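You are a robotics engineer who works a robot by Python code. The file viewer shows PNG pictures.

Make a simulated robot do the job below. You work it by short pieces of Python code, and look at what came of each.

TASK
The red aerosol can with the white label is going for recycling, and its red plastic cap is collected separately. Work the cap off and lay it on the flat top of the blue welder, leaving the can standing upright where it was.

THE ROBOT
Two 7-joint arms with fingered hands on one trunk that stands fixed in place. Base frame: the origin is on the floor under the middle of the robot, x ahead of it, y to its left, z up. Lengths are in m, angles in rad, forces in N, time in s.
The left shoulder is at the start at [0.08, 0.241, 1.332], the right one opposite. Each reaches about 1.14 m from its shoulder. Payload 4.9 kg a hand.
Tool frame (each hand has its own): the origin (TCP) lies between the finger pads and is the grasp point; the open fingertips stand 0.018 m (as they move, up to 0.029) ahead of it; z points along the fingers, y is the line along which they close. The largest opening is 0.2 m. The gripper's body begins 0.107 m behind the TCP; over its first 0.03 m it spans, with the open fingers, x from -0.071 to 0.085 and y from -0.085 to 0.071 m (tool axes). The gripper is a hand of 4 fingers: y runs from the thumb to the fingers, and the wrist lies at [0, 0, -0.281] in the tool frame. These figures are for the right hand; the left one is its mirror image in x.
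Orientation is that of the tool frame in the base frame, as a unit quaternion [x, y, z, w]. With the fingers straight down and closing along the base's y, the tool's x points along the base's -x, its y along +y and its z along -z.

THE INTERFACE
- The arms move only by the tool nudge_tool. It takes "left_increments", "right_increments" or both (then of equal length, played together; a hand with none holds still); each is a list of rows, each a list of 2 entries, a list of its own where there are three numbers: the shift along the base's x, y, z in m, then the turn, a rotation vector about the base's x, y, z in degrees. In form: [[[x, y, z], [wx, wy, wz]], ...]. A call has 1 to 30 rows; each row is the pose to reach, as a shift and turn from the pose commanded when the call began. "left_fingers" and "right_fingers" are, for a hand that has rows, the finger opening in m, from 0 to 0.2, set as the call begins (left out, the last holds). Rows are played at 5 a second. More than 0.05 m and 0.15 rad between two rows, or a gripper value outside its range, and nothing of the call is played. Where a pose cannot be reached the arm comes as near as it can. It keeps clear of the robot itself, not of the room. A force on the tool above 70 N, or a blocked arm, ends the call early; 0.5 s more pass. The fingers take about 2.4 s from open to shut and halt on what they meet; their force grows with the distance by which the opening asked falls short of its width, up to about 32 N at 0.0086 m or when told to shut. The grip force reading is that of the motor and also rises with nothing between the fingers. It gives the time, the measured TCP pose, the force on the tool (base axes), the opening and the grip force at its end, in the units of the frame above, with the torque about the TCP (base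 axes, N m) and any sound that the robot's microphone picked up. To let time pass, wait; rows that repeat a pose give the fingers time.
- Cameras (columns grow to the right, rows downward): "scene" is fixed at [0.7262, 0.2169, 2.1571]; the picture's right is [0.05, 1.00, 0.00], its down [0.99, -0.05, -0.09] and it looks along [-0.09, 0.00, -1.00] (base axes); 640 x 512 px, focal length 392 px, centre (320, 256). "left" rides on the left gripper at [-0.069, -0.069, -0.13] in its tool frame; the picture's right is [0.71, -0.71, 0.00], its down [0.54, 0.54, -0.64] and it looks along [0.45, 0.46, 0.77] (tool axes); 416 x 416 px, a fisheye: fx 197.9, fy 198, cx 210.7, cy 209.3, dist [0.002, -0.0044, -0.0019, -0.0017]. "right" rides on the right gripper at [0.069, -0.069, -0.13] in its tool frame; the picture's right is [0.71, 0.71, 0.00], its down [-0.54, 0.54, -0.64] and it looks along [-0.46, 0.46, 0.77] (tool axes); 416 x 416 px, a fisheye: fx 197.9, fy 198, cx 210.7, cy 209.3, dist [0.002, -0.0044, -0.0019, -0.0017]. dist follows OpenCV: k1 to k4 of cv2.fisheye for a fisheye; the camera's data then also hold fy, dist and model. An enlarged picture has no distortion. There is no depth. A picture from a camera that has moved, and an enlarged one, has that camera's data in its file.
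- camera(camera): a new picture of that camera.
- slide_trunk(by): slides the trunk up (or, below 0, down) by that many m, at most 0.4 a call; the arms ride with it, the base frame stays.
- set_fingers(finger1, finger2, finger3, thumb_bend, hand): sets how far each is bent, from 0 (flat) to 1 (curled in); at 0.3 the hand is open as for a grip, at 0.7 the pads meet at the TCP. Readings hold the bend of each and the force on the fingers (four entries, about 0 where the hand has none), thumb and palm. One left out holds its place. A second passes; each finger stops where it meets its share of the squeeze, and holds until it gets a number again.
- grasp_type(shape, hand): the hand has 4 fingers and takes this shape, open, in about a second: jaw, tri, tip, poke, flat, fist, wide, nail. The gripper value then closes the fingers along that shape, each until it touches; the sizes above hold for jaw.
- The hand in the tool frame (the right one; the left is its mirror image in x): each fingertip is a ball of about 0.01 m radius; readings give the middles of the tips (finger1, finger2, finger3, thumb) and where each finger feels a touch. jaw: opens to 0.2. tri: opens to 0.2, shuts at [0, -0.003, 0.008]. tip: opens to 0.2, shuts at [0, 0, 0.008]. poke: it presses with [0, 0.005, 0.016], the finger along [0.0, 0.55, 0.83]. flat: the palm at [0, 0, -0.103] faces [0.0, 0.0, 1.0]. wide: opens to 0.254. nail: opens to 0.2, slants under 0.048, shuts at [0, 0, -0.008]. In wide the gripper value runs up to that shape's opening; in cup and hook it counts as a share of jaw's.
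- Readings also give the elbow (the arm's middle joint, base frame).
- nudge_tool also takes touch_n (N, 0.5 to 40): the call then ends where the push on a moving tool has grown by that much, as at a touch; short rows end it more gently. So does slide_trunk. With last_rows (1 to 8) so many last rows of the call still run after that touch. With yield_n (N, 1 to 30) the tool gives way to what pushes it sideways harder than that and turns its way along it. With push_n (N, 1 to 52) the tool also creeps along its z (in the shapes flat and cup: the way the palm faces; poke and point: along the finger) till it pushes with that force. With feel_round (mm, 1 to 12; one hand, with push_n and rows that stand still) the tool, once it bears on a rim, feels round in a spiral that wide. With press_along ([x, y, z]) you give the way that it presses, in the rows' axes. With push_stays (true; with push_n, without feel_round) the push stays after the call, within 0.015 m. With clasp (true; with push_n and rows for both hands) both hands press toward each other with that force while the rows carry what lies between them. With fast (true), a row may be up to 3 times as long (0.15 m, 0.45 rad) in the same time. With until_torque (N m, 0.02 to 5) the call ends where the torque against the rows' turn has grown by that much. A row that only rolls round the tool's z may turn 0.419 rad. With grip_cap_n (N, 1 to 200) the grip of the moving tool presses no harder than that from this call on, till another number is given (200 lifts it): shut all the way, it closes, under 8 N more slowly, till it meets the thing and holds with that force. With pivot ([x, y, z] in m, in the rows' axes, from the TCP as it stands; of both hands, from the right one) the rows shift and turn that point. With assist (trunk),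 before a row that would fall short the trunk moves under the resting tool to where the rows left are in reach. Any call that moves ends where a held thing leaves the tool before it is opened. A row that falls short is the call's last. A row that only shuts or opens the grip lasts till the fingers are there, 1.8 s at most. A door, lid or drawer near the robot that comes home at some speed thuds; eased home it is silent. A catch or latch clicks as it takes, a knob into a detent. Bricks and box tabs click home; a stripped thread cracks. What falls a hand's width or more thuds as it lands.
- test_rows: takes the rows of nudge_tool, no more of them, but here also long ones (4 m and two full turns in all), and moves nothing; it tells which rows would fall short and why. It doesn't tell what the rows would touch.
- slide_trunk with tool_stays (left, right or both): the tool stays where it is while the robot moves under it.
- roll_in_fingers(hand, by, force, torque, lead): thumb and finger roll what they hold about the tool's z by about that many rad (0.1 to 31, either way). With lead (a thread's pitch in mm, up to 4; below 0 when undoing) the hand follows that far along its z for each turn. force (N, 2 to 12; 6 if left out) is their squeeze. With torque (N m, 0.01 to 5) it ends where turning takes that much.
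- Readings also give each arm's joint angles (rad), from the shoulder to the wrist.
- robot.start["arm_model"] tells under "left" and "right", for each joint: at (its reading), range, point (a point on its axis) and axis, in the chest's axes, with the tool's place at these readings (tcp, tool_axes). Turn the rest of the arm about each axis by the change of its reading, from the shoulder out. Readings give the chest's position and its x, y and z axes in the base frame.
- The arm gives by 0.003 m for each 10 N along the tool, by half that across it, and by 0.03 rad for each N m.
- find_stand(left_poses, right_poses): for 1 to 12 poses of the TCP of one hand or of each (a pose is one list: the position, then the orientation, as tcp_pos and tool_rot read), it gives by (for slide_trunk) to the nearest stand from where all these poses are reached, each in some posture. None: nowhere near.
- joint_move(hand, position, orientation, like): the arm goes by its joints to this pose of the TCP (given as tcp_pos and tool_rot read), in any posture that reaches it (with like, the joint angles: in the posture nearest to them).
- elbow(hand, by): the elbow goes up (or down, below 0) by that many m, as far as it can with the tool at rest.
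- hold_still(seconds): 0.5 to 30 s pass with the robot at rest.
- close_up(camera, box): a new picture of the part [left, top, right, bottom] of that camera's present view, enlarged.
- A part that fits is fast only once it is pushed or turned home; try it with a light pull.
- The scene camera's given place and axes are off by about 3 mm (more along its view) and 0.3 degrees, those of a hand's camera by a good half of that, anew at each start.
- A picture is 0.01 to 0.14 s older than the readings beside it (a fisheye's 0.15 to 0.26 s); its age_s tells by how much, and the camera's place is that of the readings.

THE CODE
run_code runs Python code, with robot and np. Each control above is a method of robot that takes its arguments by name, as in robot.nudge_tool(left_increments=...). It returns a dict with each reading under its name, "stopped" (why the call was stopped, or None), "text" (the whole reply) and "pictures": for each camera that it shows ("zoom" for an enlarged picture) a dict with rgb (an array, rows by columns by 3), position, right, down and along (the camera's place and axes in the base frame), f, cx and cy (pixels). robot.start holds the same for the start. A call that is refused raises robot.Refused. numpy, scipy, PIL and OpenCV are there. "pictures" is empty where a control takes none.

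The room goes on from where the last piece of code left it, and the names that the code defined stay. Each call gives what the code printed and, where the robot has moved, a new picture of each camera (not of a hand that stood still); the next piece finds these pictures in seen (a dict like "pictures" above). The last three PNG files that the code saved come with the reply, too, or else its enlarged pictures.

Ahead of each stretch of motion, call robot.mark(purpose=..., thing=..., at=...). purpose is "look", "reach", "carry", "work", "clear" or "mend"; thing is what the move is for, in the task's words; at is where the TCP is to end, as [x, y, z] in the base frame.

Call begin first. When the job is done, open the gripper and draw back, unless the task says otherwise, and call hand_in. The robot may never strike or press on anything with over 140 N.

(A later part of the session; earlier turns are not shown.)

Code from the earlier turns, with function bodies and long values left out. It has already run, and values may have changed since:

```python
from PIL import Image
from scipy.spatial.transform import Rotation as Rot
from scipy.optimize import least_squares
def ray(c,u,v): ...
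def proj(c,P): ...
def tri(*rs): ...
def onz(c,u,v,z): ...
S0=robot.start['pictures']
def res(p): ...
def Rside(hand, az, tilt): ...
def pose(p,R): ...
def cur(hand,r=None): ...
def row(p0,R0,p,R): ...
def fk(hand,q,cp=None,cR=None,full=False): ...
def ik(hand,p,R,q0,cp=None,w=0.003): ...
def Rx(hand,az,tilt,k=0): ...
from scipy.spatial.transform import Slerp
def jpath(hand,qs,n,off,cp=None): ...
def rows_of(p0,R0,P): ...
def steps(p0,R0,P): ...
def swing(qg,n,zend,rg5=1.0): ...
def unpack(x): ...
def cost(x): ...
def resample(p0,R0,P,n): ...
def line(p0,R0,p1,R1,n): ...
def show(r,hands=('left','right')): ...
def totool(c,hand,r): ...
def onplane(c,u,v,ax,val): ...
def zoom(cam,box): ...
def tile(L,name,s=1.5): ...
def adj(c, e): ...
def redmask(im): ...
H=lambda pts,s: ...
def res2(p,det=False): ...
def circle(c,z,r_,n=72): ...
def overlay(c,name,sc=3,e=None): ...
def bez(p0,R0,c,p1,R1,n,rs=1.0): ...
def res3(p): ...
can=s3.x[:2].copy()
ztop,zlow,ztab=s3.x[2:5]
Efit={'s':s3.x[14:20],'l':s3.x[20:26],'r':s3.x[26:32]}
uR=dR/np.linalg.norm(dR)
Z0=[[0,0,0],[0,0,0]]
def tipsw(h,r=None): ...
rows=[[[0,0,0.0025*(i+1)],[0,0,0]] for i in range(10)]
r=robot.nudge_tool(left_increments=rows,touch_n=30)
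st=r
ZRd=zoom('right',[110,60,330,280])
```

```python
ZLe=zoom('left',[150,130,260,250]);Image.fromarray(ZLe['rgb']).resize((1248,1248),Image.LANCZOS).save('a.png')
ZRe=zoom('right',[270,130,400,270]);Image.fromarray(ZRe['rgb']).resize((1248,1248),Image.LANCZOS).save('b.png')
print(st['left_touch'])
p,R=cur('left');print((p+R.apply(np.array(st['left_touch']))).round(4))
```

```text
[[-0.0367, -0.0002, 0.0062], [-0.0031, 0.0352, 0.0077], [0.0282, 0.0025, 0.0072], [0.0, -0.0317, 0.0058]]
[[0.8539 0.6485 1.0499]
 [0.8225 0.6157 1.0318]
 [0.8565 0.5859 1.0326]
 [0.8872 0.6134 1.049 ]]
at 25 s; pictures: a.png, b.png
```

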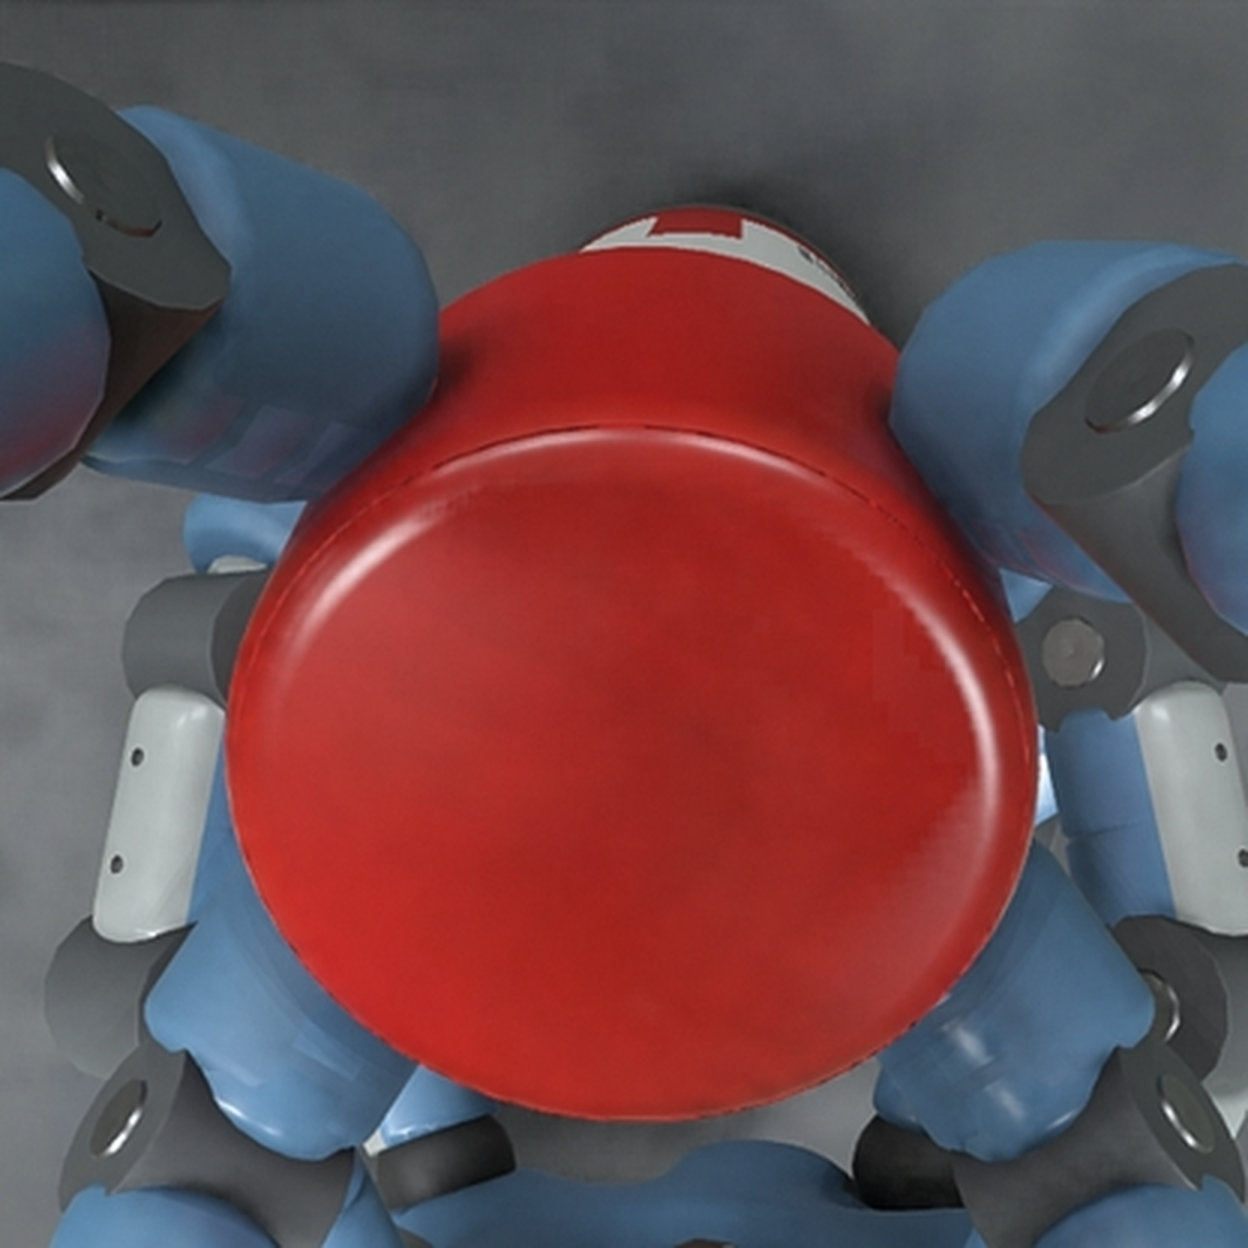

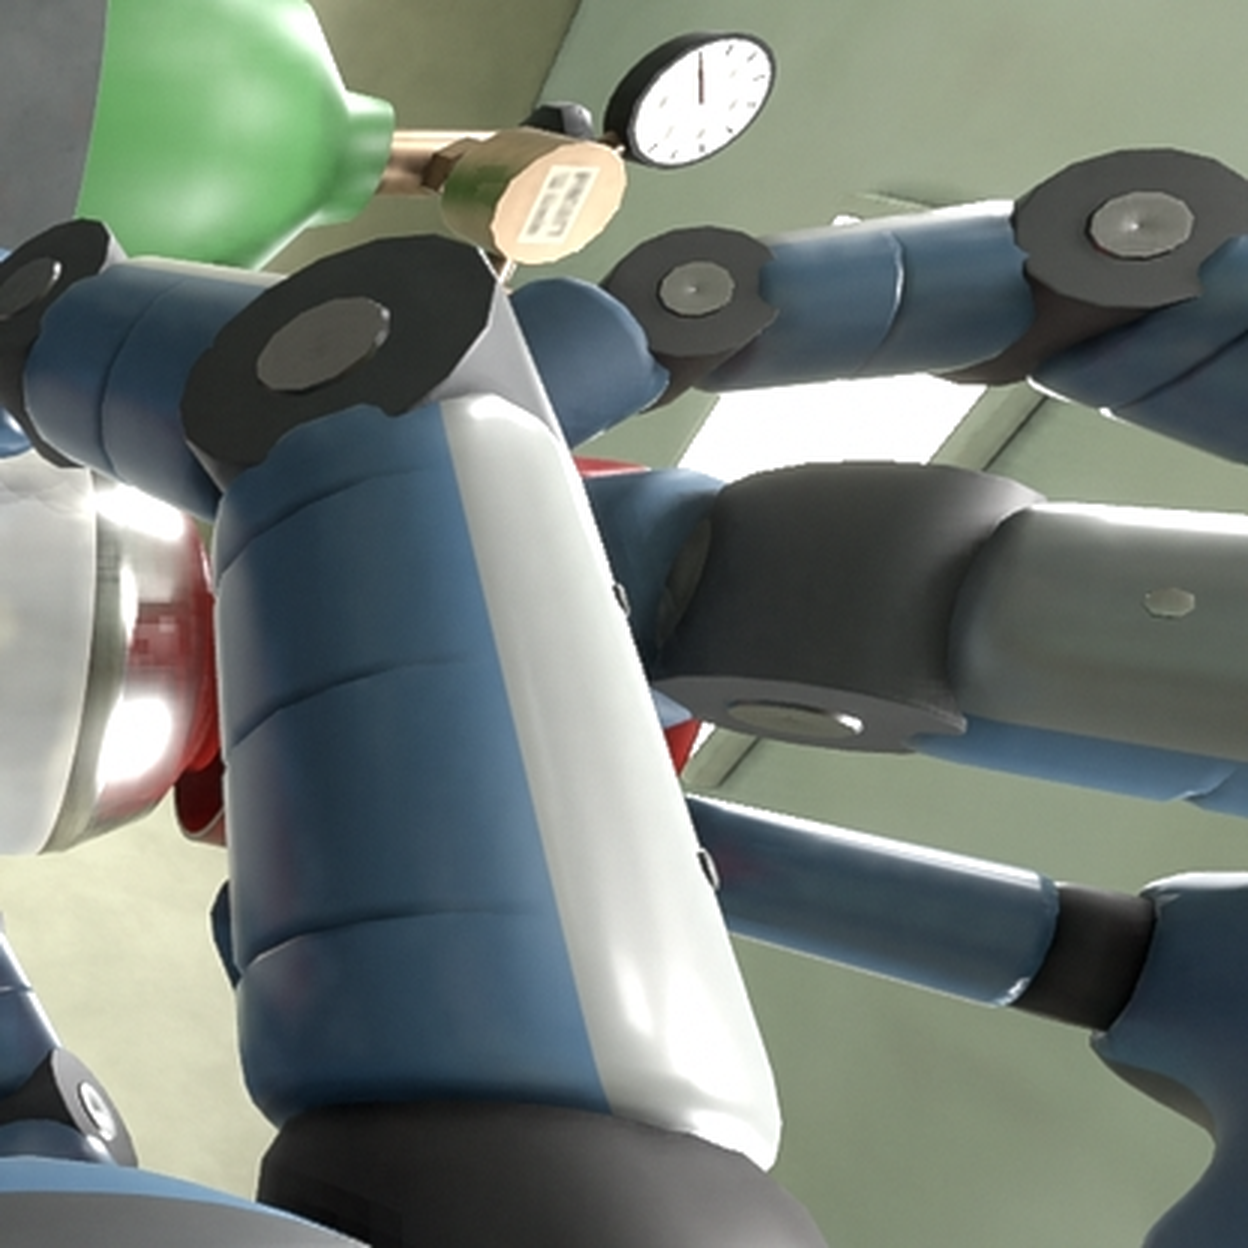

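```python
topP=H([(430,470),(560,430),(700,432),(850,490),(970,595),(1035,740),(1010,900),(900,1035),(760,1108),(640,1121),(480,1095),(330,1000),(240,840),(228,720),(270,600)],3)
botP=H([(445,305),(520,268),(620,247),(720,256),(820,293),(890,345)],3)
def fitcap(c,topP,botP,x0):
    cc=adj(c,Efit['l'])
    def f(x):
        ax=np.array([x[3],x[4],1.]);ax/=np.linalg.norm(ax);o=[]
        for pts,off,rr in ((topP,0.0445,0.0318),(botP,0,0.0332)):
            cen=x[:3]+ax*off
            for u,v in pts:
                oo,d=ray(cc,u,v);P=oo+d*((cen-oo)@ax)/(d@ax);o.append(np.linalg.norm(P-cen)-rr)
        return np.array(o)*1000
    s_=least_squares(f,x0);ax=np.array([s_.x[3],s_.x[4],1.]);ax/=np.linalg.norm(ax)
    return s_.x[:3],ax,s_.fun
cb,cax,fun=fitcap(ZLe,topP,botP,[0.856,0.615,1.015,0,0])
print(cb.round(4),cax.round(3),np.degrees(np.arccos(cax[2])),fun.round(1))
pl0,Rl0=cur('left');cb_t=Rl0.inv().apply(cb-pl0);cax_t=Rl0.inv().apply(cax);print(cb_t.round(4),cax_t.round(3))
```

```text
[0.8572 0.6189 1.0148] [-0.142 -0.133  0.981] 11.216184994850485 [-0.2 -0.1  0.  -0.2 -0.   0.4  0.1 -0.2  0.1 -0.2  0.  -0.  -0.2  0.2
  0.4  0.1 -0.1 -0.1 -0.2 -0.   0. ]
[0.0006 0.0056 0.0325] [-0.118 -0.097 -0.988]
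at 25 s; pictures: none, as the robot has not moved
```

```python
print('frame corner',tri(ray(S0['scene'],410,115),ray(S0['left'],905/3,572/3)))
pl0,Rl0=cur('left');p0,R0=cur('right');n=7
Lrows=rows_of(pl0,Rl0,line(pl0,Rl0,pl0+[-0.002,-0.003,0.04],Rl0,n))
Rrows=rows_of(p0,R0,line(p0,R0,p0+[0,0,-0.004],R0,n))
t=robot.test_rows(right_increments=Rrows,left_increments=Lrows);print(t['text'].split('\n')[0])
robot.mark(purpose='work',thing='red plastic cap',at=[float(v) for v in pl0+[-0.002,-0.003,0.04]])
r=robot.nudge_tool(right_increments=Rrows,left_increments=Lrows)
show(r);st=r
ZRd=zoom('right',[110,60,330,280]);overlay(ZRd,'a.png',3,Efit['r'])
```

```text
frame corner (array([0.10359371, 0.57868615, 0.77969274]), [0.0002318771224301491, 0.00023187712242998487])
every row is in reach
t 27.3 stopped: None
left p [0.8535, 0.6082, 1.0866] q [0.713, -0.679, -0.005, -0.174] F [-0.6, -0.7, 0.0] T [0.02, -0.03, 0.03] gap 0.0618 gf 32.1
   joints [0.707, 2.075, -1.66, 0.586, -1.449, 1.67, -0.082] elbow [0.4062, 0.4654, 1.1934] ff [28.7, 29.2, 29.6, 0.0, 28.1, 0.0] bend [0.57, 0.58, 0.6, 0.58]
   tips [[-0.0419, -0.0003, 0.0076], [-0.0013, 0.0407, 0.0057], [0.0365, -0.0005, 0.0067], [0.0008, -0.0367, 0.0066]]
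right p [0.8518, 0.6072, 0.9334] q [0.526, 0.55, 0.648, -0.018] F [1.3, 0.6, 3.3] T [0.03, 0.12, -0.03] gap 0.0865 gf 32.0
   joints [-0.932, 1.527, 1.147, 0.223, -0.665, -0.229, 0.302] elbow [0.3754, 0.0997, 0.9825] ff [33.5, 35.5, 31.4, 0.0, 32.0, 0.0] bend [0.55, 0.56, 0.58, 0.52]
   tips [[0.0471, -0.0079, 0.0065], [-0.0081, 0.0451, 0.0068], [-0.043, 0.0114, 0.0041], [0.0003, -0.0524, 0.0065]]
chest [0.0047, 0.0026, 0.9816] [0.0, 0.84]
["left joints allow a turn about the tool's z of: [2.793, -2.967]", "right joints allow a turn about the tool's z of: [3.142, -3.316]"]
at 27 s; pictures: scene, left, a.png
```

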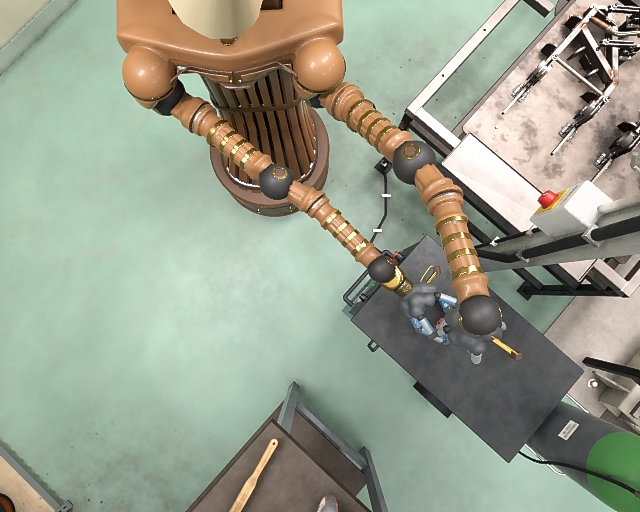

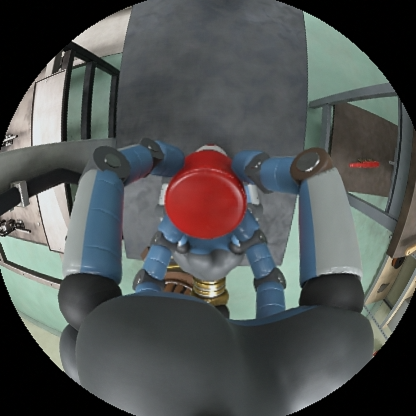

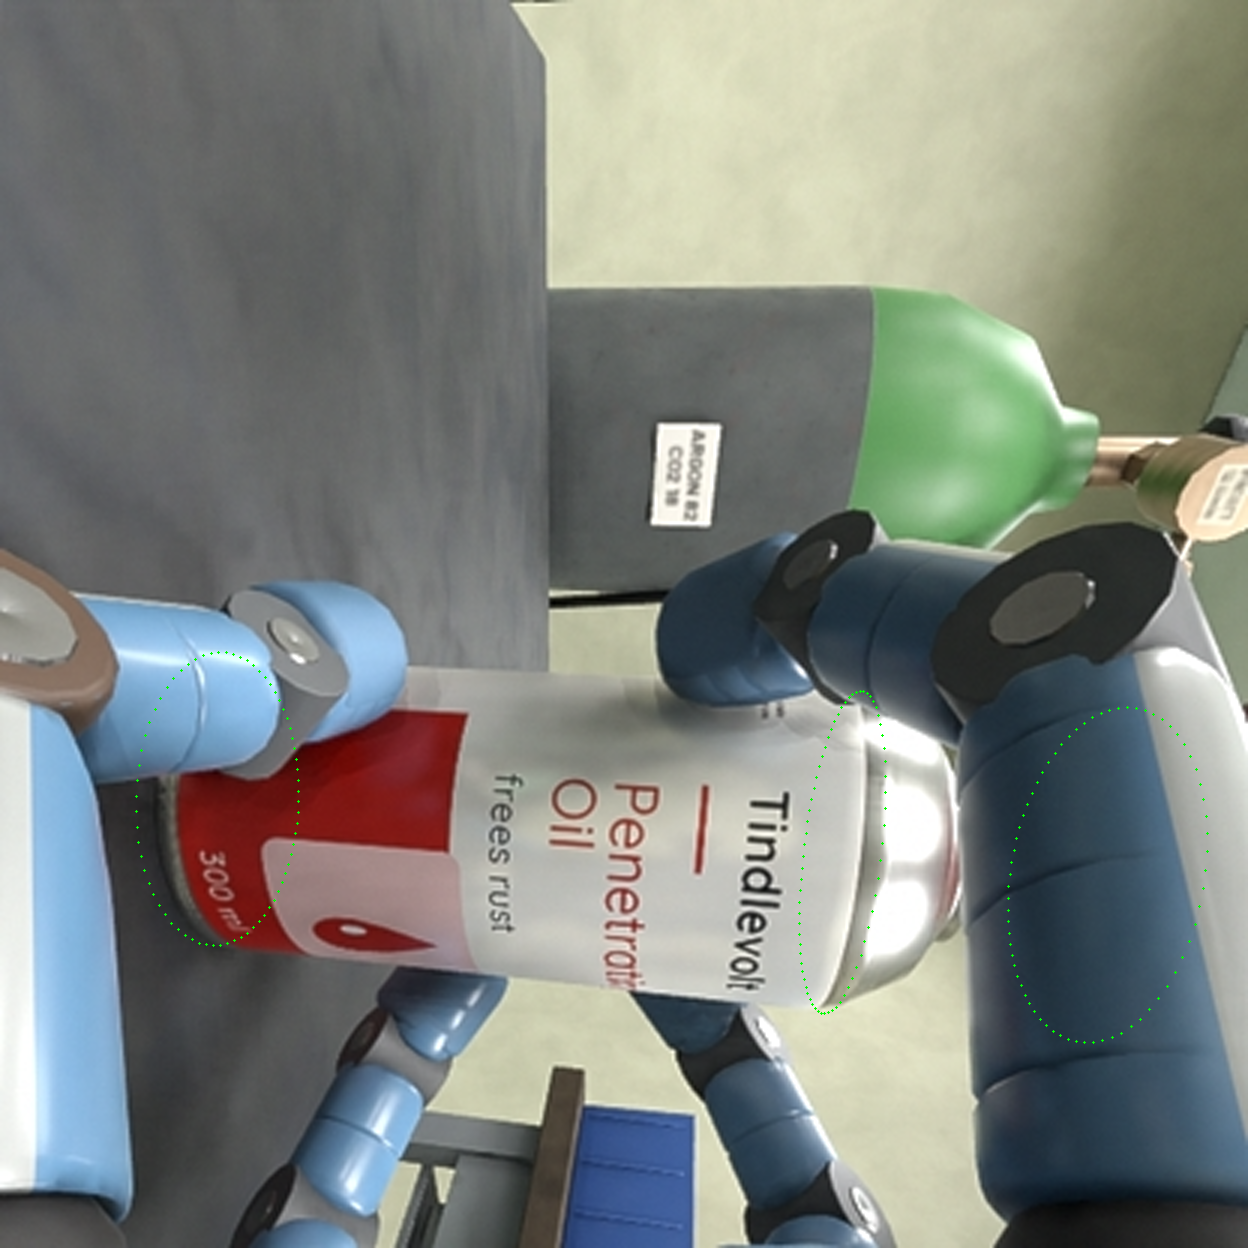

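```python
robot.mark(purpose='clear',thing='red aerosol can',at=[0.8518,0.6072,0.937])
r=robot.nudge_tool(right_increments=[Z0,Z0,[[0,0,0.002],[0,0,0]],[[0,0,0.005],[0,0,0]]],right_fingers=0.126)
show(r);st=r;print(tipsw('right'))
ZRd=zoom('right',[110,60,330,280]);overlay(ZRd,'a.png',3,Efit['r'])
ZLe=zoom('left',[150,130,260,250]);Image.fromarray(ZLe['rgb']).resize((1248,1248),Image.LANCZOS).save('b.png')
```

```text
t 29.7 stopped: None
left p [0.8536, 0.6082, 1.0869] q [0.714, -0.679, -0.003, -0.173] F [-0.1, 0.3, -0.1] T [0.02, 0.02, -0.02] gap 0.0618 gf 32.4
   joints [0.702, 2.077, -1.66, 0.576, -1.45, 1.674, -0.087] elbow [0.4065, 0.4614, 1.1933] ff [28.5, 28.9, 29.8, 0.0, 28.0, 0.0] bend [0.58, 0.58, 0.6, 0.58]
   tips [[-0.0419, 0.0008, 0.0071], [0.0003, 0.0408, 0.0077], [0.0365, -0.0005, 0.0067], [0.0008, -0.0367, 0.0066]]
right p [0.8508, 0.6078, 0.9382] q [0.521, 0.554, 0.65, -0.018] F [-1.2, -0.5, -0.2] T [0.0, 0.03, 0.05] gap 0.126 gf 0.1
   joints [-0.892, 1.548, 1.129, 0.14, -0.742, -0.202, 0.391] elbow [0.3929, 0.0843, 0.9871] ff [0.1, 0.1, 0.0, 0.0, 0.0, 0.0] bend [0.45, 0.45, 0.45, 0.45]
   tips [[0.0737, -0.0002, 0.0075], [0.0, 0.0733, 0.0084], [-0.0727, 0.0, 0.0082], [0.0001, -0.0731, 0.0077]]
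chest [0.0053, 0.0043, 0.9803] [0.0, 0.84]
["right joints allow a turn about the tool's z of: [3.142, -3.142]"]
[[0.8219 0.6542 0.9882]
 [0.9003 0.5857 0.9883]
 [0.8894 0.5736 0.8863]
 [0.812  0.6418 0.8859]]
at 30 s; pictures: scene, right, a.png, b.png
```

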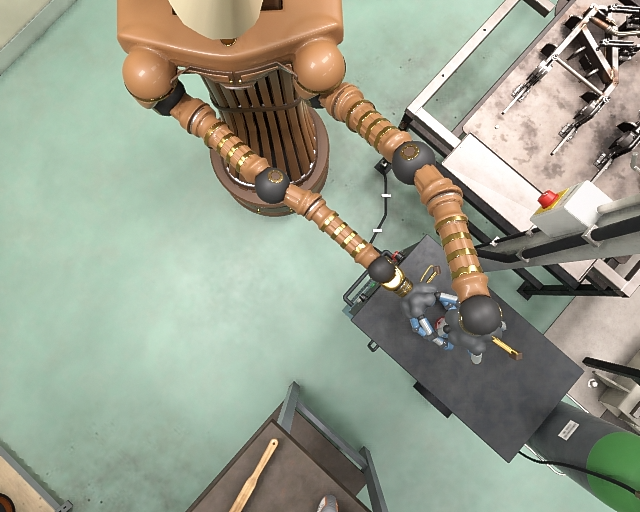

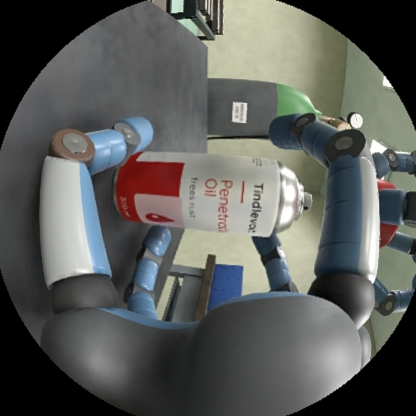

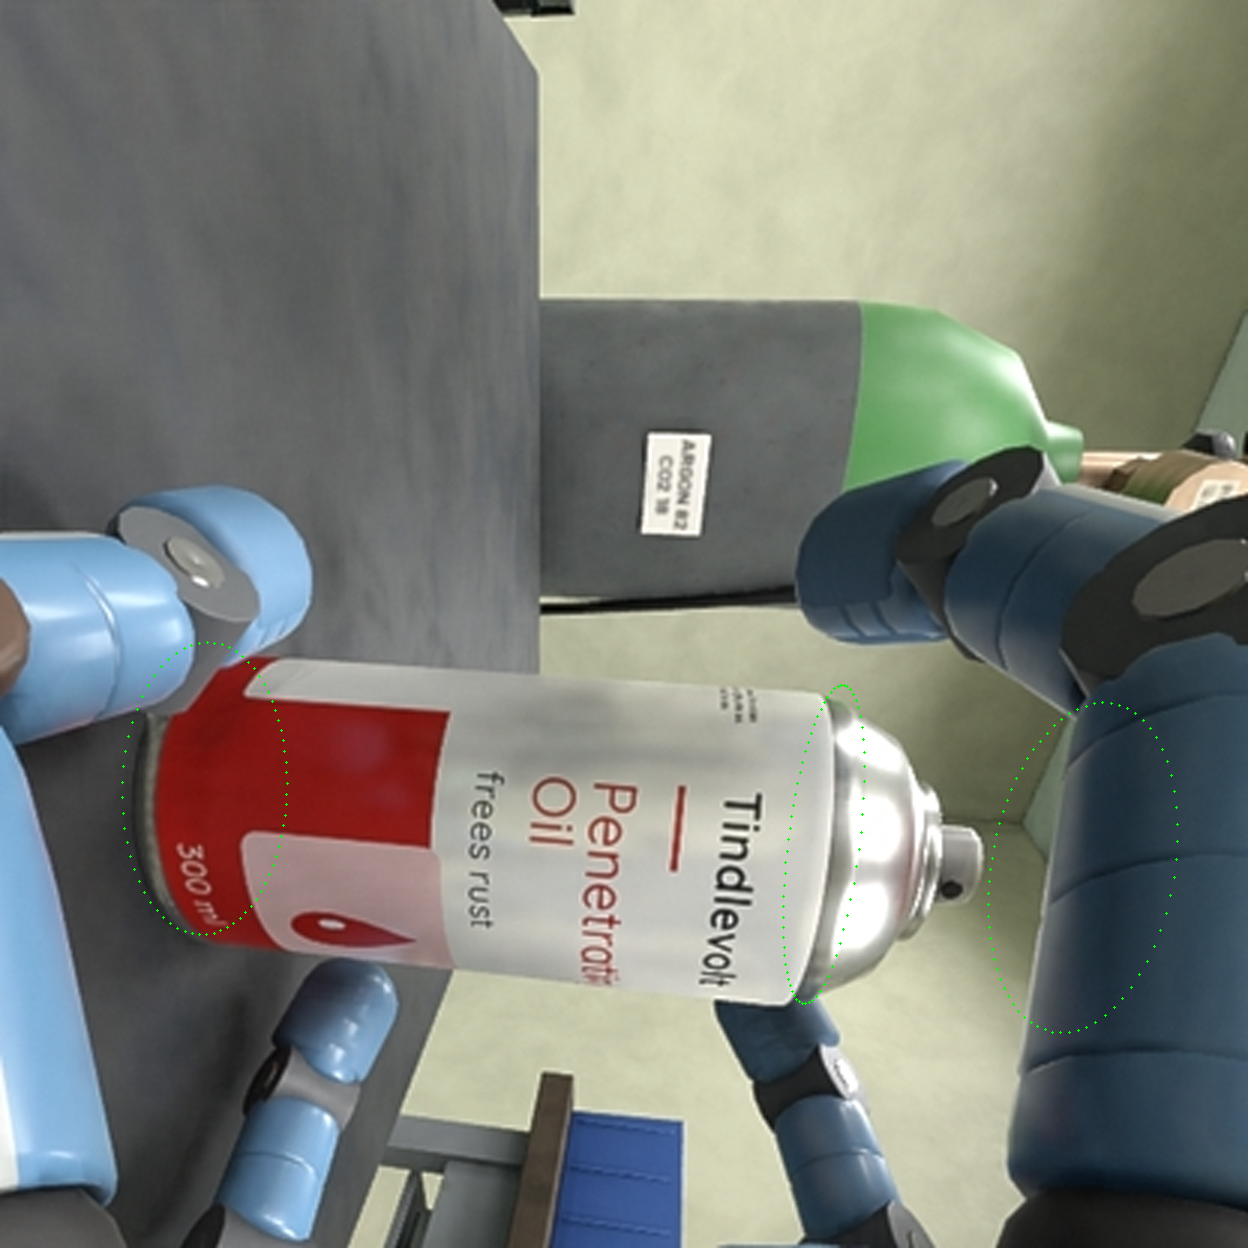

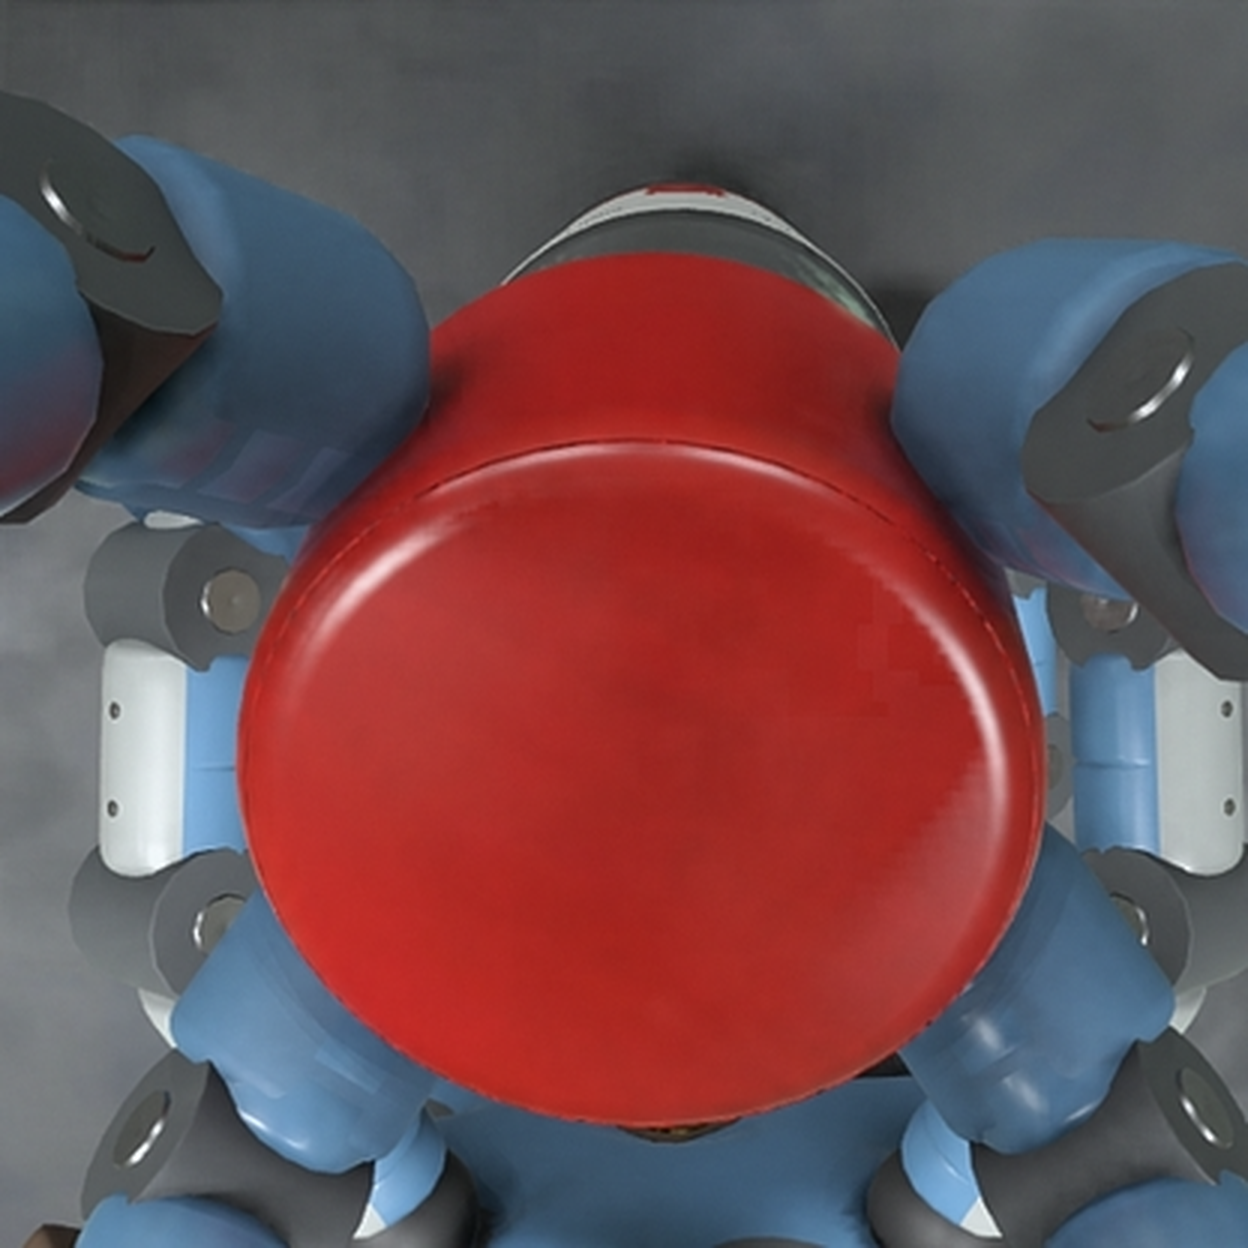

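```python
topP=H([(420,495),(560,447),(700,446),(850,495),(980,610),(1046,760),(1020,900),(900,1050),(760,1112),(650,1126),(490,1098),(340,1000),(252,850),(238,740),(280,615)],3)
botP=H([(435,327),(520,279),(630,253),(720,260),(820,293),(890,343)],3)
cb,cax,fun=fitcap(ZLe,topP,botP,[0.856,0.615,1.055,0,0])
pl0,Rl0=cur('left');p0,R0=cur('right')
cb_t=Rl0.inv().apply(cb-pl0);cax_t=Rl0.inv().apply(cax);print(cb.round(4),np.degrees(np.arccos(cax[2])),cb_t.round(4),cax_t.round(3),np.abs(fun).max())
v=np.cross(cax,[0,0,1]);RLp=Rot.from_rotvec(v/np.linalg.norm(v)*np.arccos(cax[2]))*Rl0
spot=np.array([0.712,0.580])
pLp=np.r_[spot,ztab]-RLp.apply(cb_t);print('place TCP',pLp.round(4),'hand tilt',np.degrees(np.arccos(-RLp.apply([0,0,1])[2])))
u3=np.r_[uR,0];lf=np.array([-uR[1],uR[0],0])
def bez3(p0,R0,c1,c2,p1,R1,ts,rs=1.0):
    sl=Slerp([0,1],Rot.concatenate([R0,R1]));o=[]
    for t in ts:
        t=min(1,max(0,t));s_=t*t*(3-2*t)
        o.append(((1-s_)**3*p0+3*s_*(1-s_)**2*np.array(c1)+3*s_*s_*(1-s_)*np.array(c2)+s_**3*np.array(p1),sl(min(1,s_*rs))))
    return o
n=22;I=np.arange(1,n+1)
pRe=np.array([0.80,0.33,0.975]);RRe=Rx('right',42,6,-1)
PR=bez3(p0,R0,p0-0.16*u3+[0,0,.004],p0-0.2*u3-0.04*lf+[0,0,.015],pRe,R0,I/14)
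PL=bez3(pl0,Rl0,pl0-0.08*u3+0.05*lf+[0,0,.005],pLp+[0,0,0.2],pLp+[0,0,0.014],RLp,(I-4)/18,1.4)
def cloud(h,p,R,rt,rk):
    P=[];sx=1 if h=='right' else -1
    for a in ([1,0],[0,1],[-1,0],[0,-1]):
        ch=[(0.055,-0.1),(rk,-0.056),(rt+0.01,-0.019),(rt,0.008)]
        for i in range(3):
            for t in np.linspace(0,1,4):
                rr=ch[i][0]*(1-t)+ch[i+1][0]*t;P.append([a[0]*rr,a[1]*rr,ch[i][1]*(1-t)+ch[i+1][1]*t,0.014])
    P+=[[0,0,-0.135,0.072],[0,0,-0.2,0.04],[0,0,-0.281,0.05],[sx*.069,-.069,-.135,0.022]]
    if h=='left': P.append(list(cb_t+cax_t*0.022)+[0.041])
    P=np.array(P);return np.c_[p+R.apply(P[:,:3]),P[:,3]]
def gap(A,B): return (np.linalg.norm(A[:,None,:3]-B[None,:,:3],axis=2)-A[:,None,3]-B[None,:,3]).min()
CAN=np.array([[can[0]-.002,can[1]-.002,z,.033] for z in np.arange(.86,.991,.005)]+[[can[0],can[1],1.02,.012]])
for (a,Ra),(b,Rb) in zip(PL,PR):
    A=cloud('left',a,Ra,.04,.082);B=cloud('right',b,Rb,.073,.095)
    print(a.round(3),b.round(3),'LR %.3f Lcan %.3f Rcan %.3f'%(gap(A,B),gap(A,CAN),gap(B,CAN)))
print(steps(pl0,Rl0,PL),steps(p0,R0,PR))
t=robot.test_rows(right_increments=rows_of(p0,R0,PR),left_increments=rows_of(pl0,Rl0,PL));print(t['text'])
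```

```text
[0.8563 0.6138 1.0557] 11.883033838095637 [0.0023 0.0049 0.0314] [-0.112 -0.087 -0.99 ] 0.5518418191032479
place TCP [0.7142 0.5788 0.8911] hand tilt 8.159304336884817
[0.854 0.608 1.087] [0.846 0.603 0.938] LR 0.044 Lcan 0.004 Rcan 0.004
[0.854 0.608 1.087] [0.834 0.589 0.939] LR 0.048 Lcan 0.004 Rcan 0.006
[0.854 0.608 1.087] [0.817 0.568 0.94 ] LR 0.054 Lcan 0.004 Rcan 0.017
[0.854 0.608 1.087] [0.799 0.544 0.941] LR 0.065 Lcan 0.004 Rcan 0.038
[0.851 0.608 1.087] [0.783 0.517 0.944] LR 0.079 Lcan 0.005 Rcan 0.062
[0.844 0.606 1.087] [0.772 0.49  0.946] LR 0.093 Lcan 0.006 Rcan 0.086
[0.834 0.603 1.088] [0.765 0.463 0.95 ] LR 0.102 Lcan 0.010 Rcan 0.108
[0.821 0.599 1.088] [0.764 0.436 0.954] LR 0.109 Lcan 0.016 Rcan 0.128
[0.807 0.596 1.088] [0.767 0.411 0.959] LR 0.110 Lcan 0.025 Rcan 0.146
[0.792 0.592 1.086] [0.774 0.387 0.963] LR 0.109 Lcan 0.034 Rcan 0.162
[0.777 0.589 1.083] [0.783 0.365 0.968] LR 0.110 Lcan 0.042 Rcan 0.178
[0.762 0.586 1.077] [0.792 0.347 0.971] LR 0.113 Lcan 0.049 Rcan 0.191
[0.75  0.584 1.068] [0.798 0.334 0.974] LR 0.116 Lcan 0.054 Rcan 0.201
[0.739 0.582 1.054] [0.8   0.33  0.975] LR 0.114 Lcan 0.052 Rcan 0.204
[0.73  0.581 1.037] [0.8   0.33  0.975] LR 0.108 Lcan 0.050 Rcan 0.204
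[0.724 0.58  1.016] [0.8   0.33  0.975] LR 0.103 Lcan 0.049 Rcan 0.204
[0.719 0.579 0.992] [0.8   0.33  0.975] LR 0.099 Lcan 0.044 Rcan 0.204
[0.716 0.579 0.967] [0.8   0.33  0.975] LR 0.100 Lcan 0.033 Rcan 0.204
[0.715 0.579 0.943] [0.8   0.33  0.975] LR 0.105 Lcan 0.026 Rcan 0.204
[0.714 0.579 0.924] [0.8   0.33  0.975] LR 0.112 Lcan 0.024 Rcan 0.204
[0.714 0.579 0.91 ] [0.8   0.33  0.975] LR 0.112 Lcan 0.024 Rcan 0.204
[0.714 0.579 0.905] [0.8   0.33  0.975] LR 0.111 Lcan 0.024 Rcan 0.204
(np.float64(0.02491710425317451), 0.024096867155523418) (np.float64(0.031025012971185366), 1.5700924586837752e-16)
every row is in reach
left fingertips at the last pose, as now bent (base frame): [[0.711, 0.621, 0.903], [0.673, 0.578, 0.895], [0.716, 0.544, 0.894], [0.751, 0.581, 0.902]]
right fingertips at the last pose, as now bent (base frame): [[0.771, 0.374, 1.024], [0.848, 0.305, 1.024], [0.837, 0.294, 0.922], [0.76, 0.363, 0.922]]
at 30 s; pictures: scene
```

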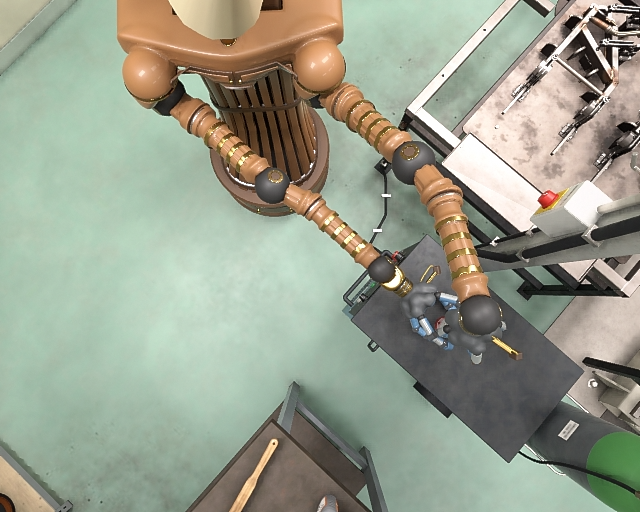

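```python
spot=np.array([0.705,0.578]);pLp=np.r_[spot,ztab]-RLp.apply(cb_t)
n=20;I=np.arange(1,n+1)
PR=bez3(p0,R0,p0-0.16*u3+[0,0,.012],p0-0.2*u3-0.04*lf+[0,0,.02],pRe,R0,(I/15)**1.15)
PL=bez3(pl0,Rl0,pl0-0.08*u3+0.05*lf+[0,0,.005],pLp+[0,0,0.2],pLp+[0,0,0.012],RLp,(I-3)/17,1.4)
print(min(gap(cloud('left',*a,.04,.082),cloud('right',*b,.073,.095)) for a,b in zip(PL,PR)),steps(pl0,Rl0,PL),steps(p0,R0,PR))
t=robot.test_rows(right_increments=rows_of(p0,R0,PR),left_increments=rows_of(pl0,Rl0,PL));print(t['text'].split('\n')[0])
if t['text'].startswith('every row'):
    robot.mark(purpose='carry',thing='red plastic cap',at=[float(v) for v in pLp])
    r=robot.nudge_tool(right_increments=rows_of(p0,R0,PR),left_increments=rows_of(pl0,Rl0,PL))
    show(r);st=r;print(pLp)
    ZLe=zoom('left',[150,130,260,250]);Image.fromarray(ZLe['rgb']).resize((1248,1248),Image.LANCZOS).save('b.png')
```

```text
0.043183313343241714 (np.float64(0.026689988061655), 0.02559021114738961) (np.float64(0.028754435693209533), 1.5700924586837752e-16)
every row is in reach
t 35.0 stopped: None
left p [0.7057, 0.5757, 0.9039] q [0.721, -0.69, -0.011, -0.072] F [0.2, 0.5, -0.2] T [-0.01, 0.02, 0.04] gap 0.0615 gf 32.0
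   joints [1.192, 1.916, -1.515, 1.45, -1.377, 1.613, 0.318] elbow [0.2734, 0.6172, 1.1335] ff [29.5, 29.2, 28.4, 0.1, 26.6, 0.0] bend [0.58, 0.58, 0.6, 0.58]
   tips [[-0.0416, -0.0003, 0.0067], [0.0003, 0.0408, 0.0077], [0.0365, -0.0005, 0.0067], [0.0008, -0.0367, 0.0066]]
right p [0.7996, 0.3282, 0.9769] q [0.524, 0.551, 0.649, -0.015] F [0.4, -0.2, 0.1] T [-0.06, 0.0, -0.01] gap 0.126 gf 0.1
   joints [-1.309, 1.271, 1.159, 1.662, -0.08, -1.183, -0.255] elbow [0.2273, 0.1662, 0.8619] ff [0.0, 0.0, 0.0, 0.0, 0.1, 0.1] bend [0.45, 0.45, 0.45, 0.45]
   tips [[0.0737, -0.0002, 0.0075], [0.0, 0.0733, 0.0084], [-0.0727, 0.0, 0.0082], [0.0001, -0.0731, 0.0077]]
chest [0.0042, 0.0033, 0.9814] [0.002, 0.842]
["left joints allow a turn about the tool's z of: [3.316, -2.618]", "right joints allow a turn about the tool's z of: [0.873, -6.109]"]
[0.70716003 0.57682237 0.89110602]
at 35 s; pictures: scene, right, left, b.png
```

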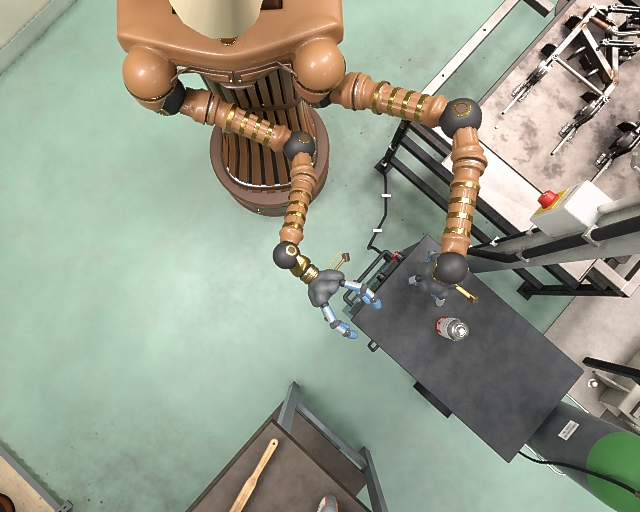

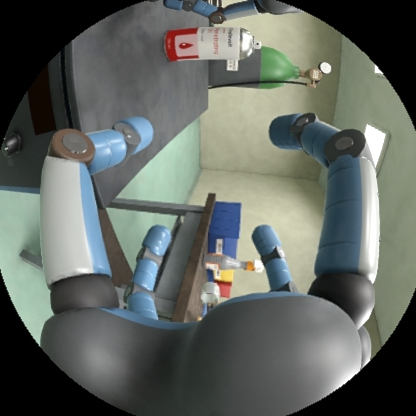

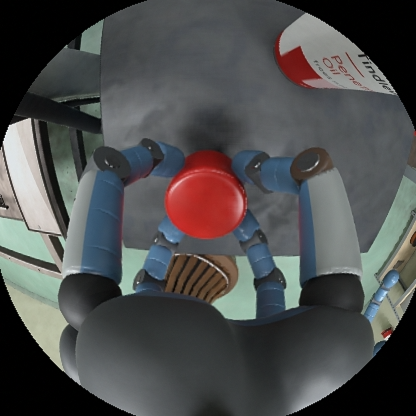

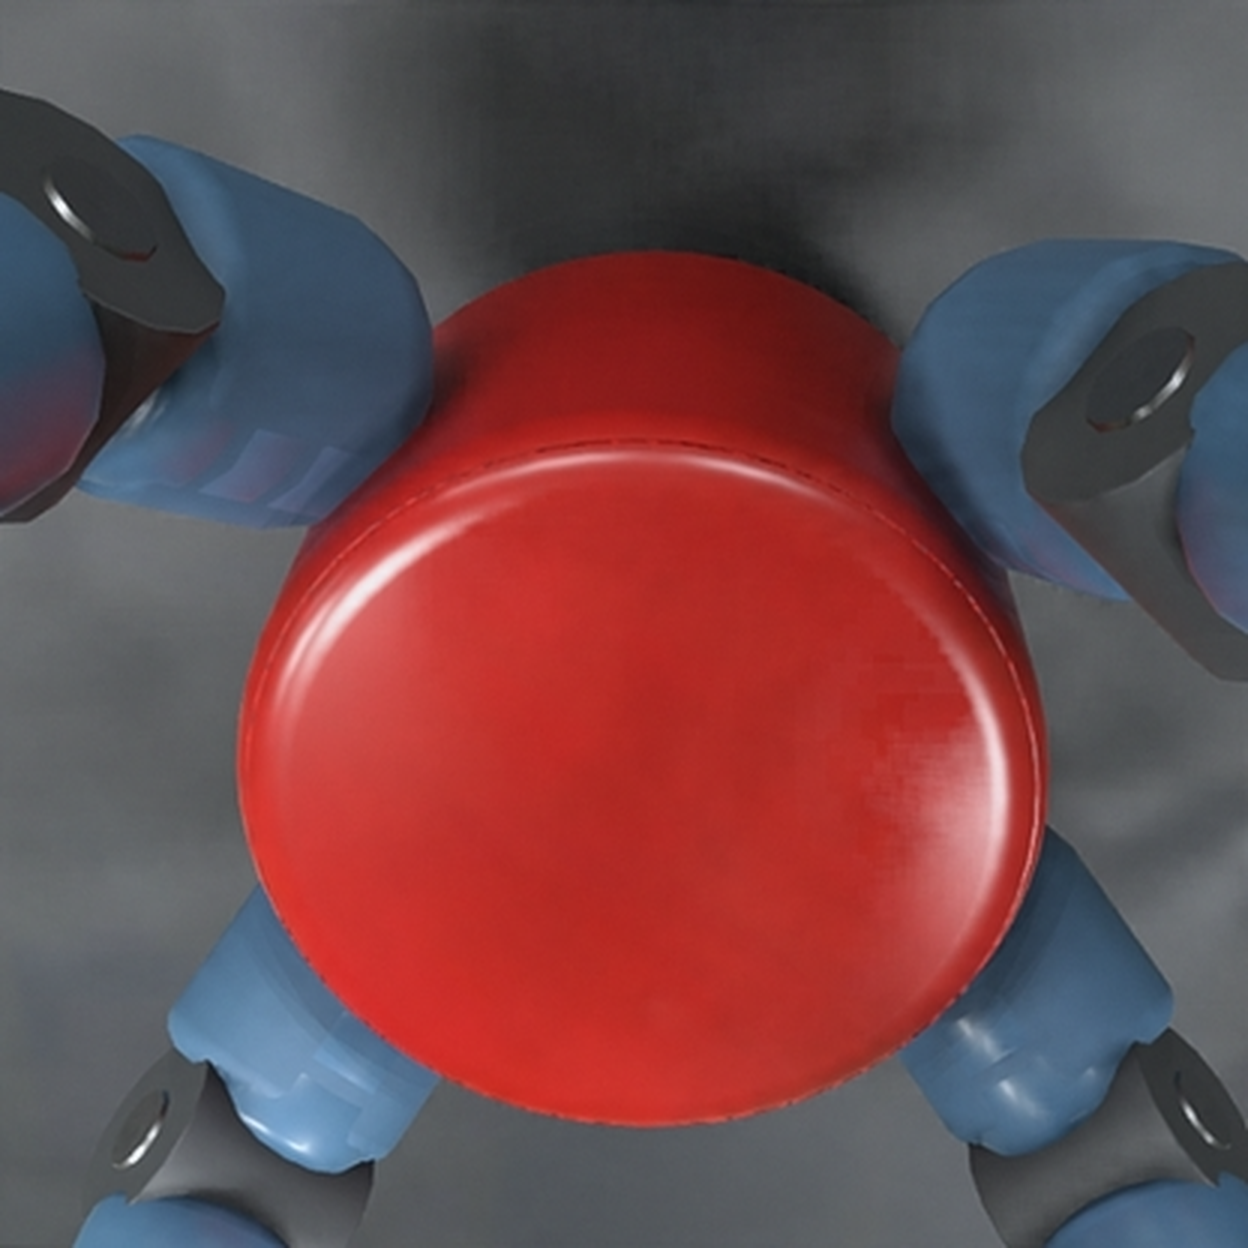

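```python
robot.mark(purpose='carry',thing='red plastic cap',at=[0.7057,0.5757,0.891])
zs_=[.004,.007,.009,.0105,.012,.0135,.015,.0165,.018,.0195]
r=robot.nudge_tool(left_increments=[[[0,0,-z],[0,0,0]] for z in zs_],touch_n=2.5)
show(r,('left',));st=r;print(tipsw('left'))
```

```text
t 37.1 stopped: stopped in row 8 (left hand): the force on the tool changed by as much as was asked; the commanded pose now lies on the row's line, as far along as the tool got
left p [0.7065, 0.5769, 0.8902] q [0.72, -0.69, -0.01, -0.074] F [0.4, -0.2, 1.8] T [0.01, -0.03, 0.03] gap 0.0618 gf 32.5
   joints [1.196, 1.902, -1.527, 1.464, -1.389, 1.597, 0.326] elbow [0.272, 0.6183, 1.1273] ff [29.8, 29.3, 28.5, 0.0, 26.8, 0.0] bend [0.58, 0.58, 0.6, 0.58]
   tips [[-0.0416, -0.0003, 0.0067], [0.0003, 0.0408, 0.0077], [0.0365, -0.0005, 0.0067], [0.0008, -0.0367, 0.0066]]
chest [0.0041, 0.0033, 0.9814] [0.001, 0.841]
["left joints allow a turn about the tool's z of: [3.316, -2.618]", "stopped in row 8 (left hand): the force on the tool changed by as much as was asked; the commanded pose now lies on the row's line, as far along as the tool got"]
[[0.7054 0.619  0.8884]
 [0.6666 0.576  0.8788]
 [0.7093 0.5415 0.8794]
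 [0.7436 0.5783 0.887 ]]
at 37 s; pictures: scene, left
```

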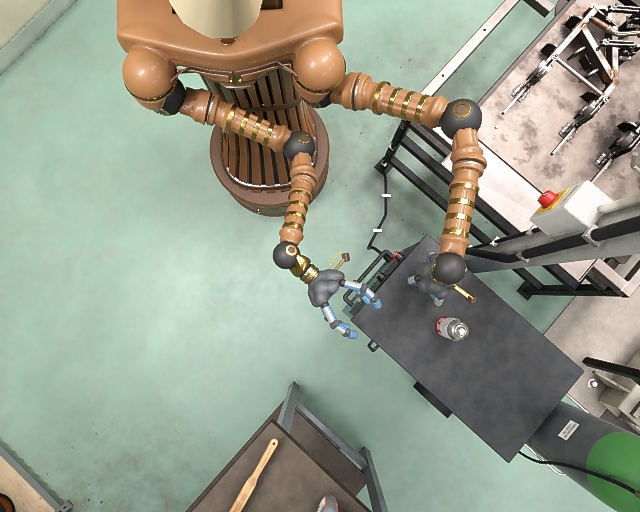

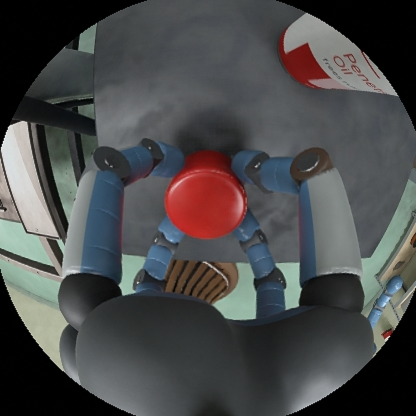

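```python
pl0,Rl0=cur('left');pe=pl0+np.array([-0.025,-0.025,0.15])
P=[(pl0,Rl0)]*2+bez(pl0,Rl0,pl0+[0,0,0.1],pe,Rl0,9)
rows=rows_of(pl0,Rl0,P)
t=robot.test_rows(left_increments=rows);print(t['text'].split('\n')[0])
if t['text'].startswith('every row'):
    robot.mark(purpose='clear',thing='red plastic cap',at=[float(v) for v in pe])
    r=robot.nudge_tool(left_increments=rows,left_fingers=0.11)
    show(r);st=r
    ZSf=zoom('scene',[390,260,510,356]);ZRf=zoom('right',[130,0,290,100]);ZLf=zoom('left',[160,100,270,210])
    overlay(ZSf,'a.png',2,Efit['s']);overlay(ZRf,'b.png',3,Efit['r']);Image.fromarray(ZLf['rgb']).resize((832,832),Image.LANCZOS).save('c.png')
```

```text
every row is in reach
t 41.5 stopped: None
left p [0.6821, 0.5518, 1.0387] q [0.72, -0.69, -0.01, -0.072] F [-0.3, -0.2, -0.4] T [0.0, 0.04, 0.0] gap 0.1096 gf 0.2
   joints [1.187, 2.072, -1.4, 1.36, -1.246, 1.766, 0.288] elbow [0.2659, 0.586, 1.2025] ff [0.1, 0.0, 0.0, 0.0, 0.0, 0.0] bend [0.48, 0.48, 0.48, 0.48]
   tips [[-0.0649, 0.0003, 0.0078], [-0.0003, 0.0644, 0.0082], [0.064, 0.0003, 0.0081], [-0.0003, -0.0642, 0.0085]]
right p [0.7996, 0.3283, 0.9769] q [0.524, 0.551, 0.649, -0.015] F [0.2, 0.4, 0.1] T [0.0, -0.04, 0.0] gap 0.126 gf 0.1
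   joints [-1.309, 1.271, 1.159, 1.662, -0.08, -1.182, -0.255] elbow [0.2273, 0.1662, 0.8619] ff [0.0, 0.0, 0.0, 0.0, 0.1, 0.0] bend [0.45, 0.45, 0.45, 0.45]
   tips [[0.0737, -0.0002, 0.0075], [0.0, 0.0733, 0.0084], [-0.0727, 0.0, 0.0082], [0.0001, -0.0731, 0.0077]]
chest [0.0041, 0.0032, 0.9814] [0.001, 0.841]
["left joints allow a turn about the tool's z of: [3.316, -0.873]"]
at 42 s; pictures: scene, left, a.png, b.png, c.png
```

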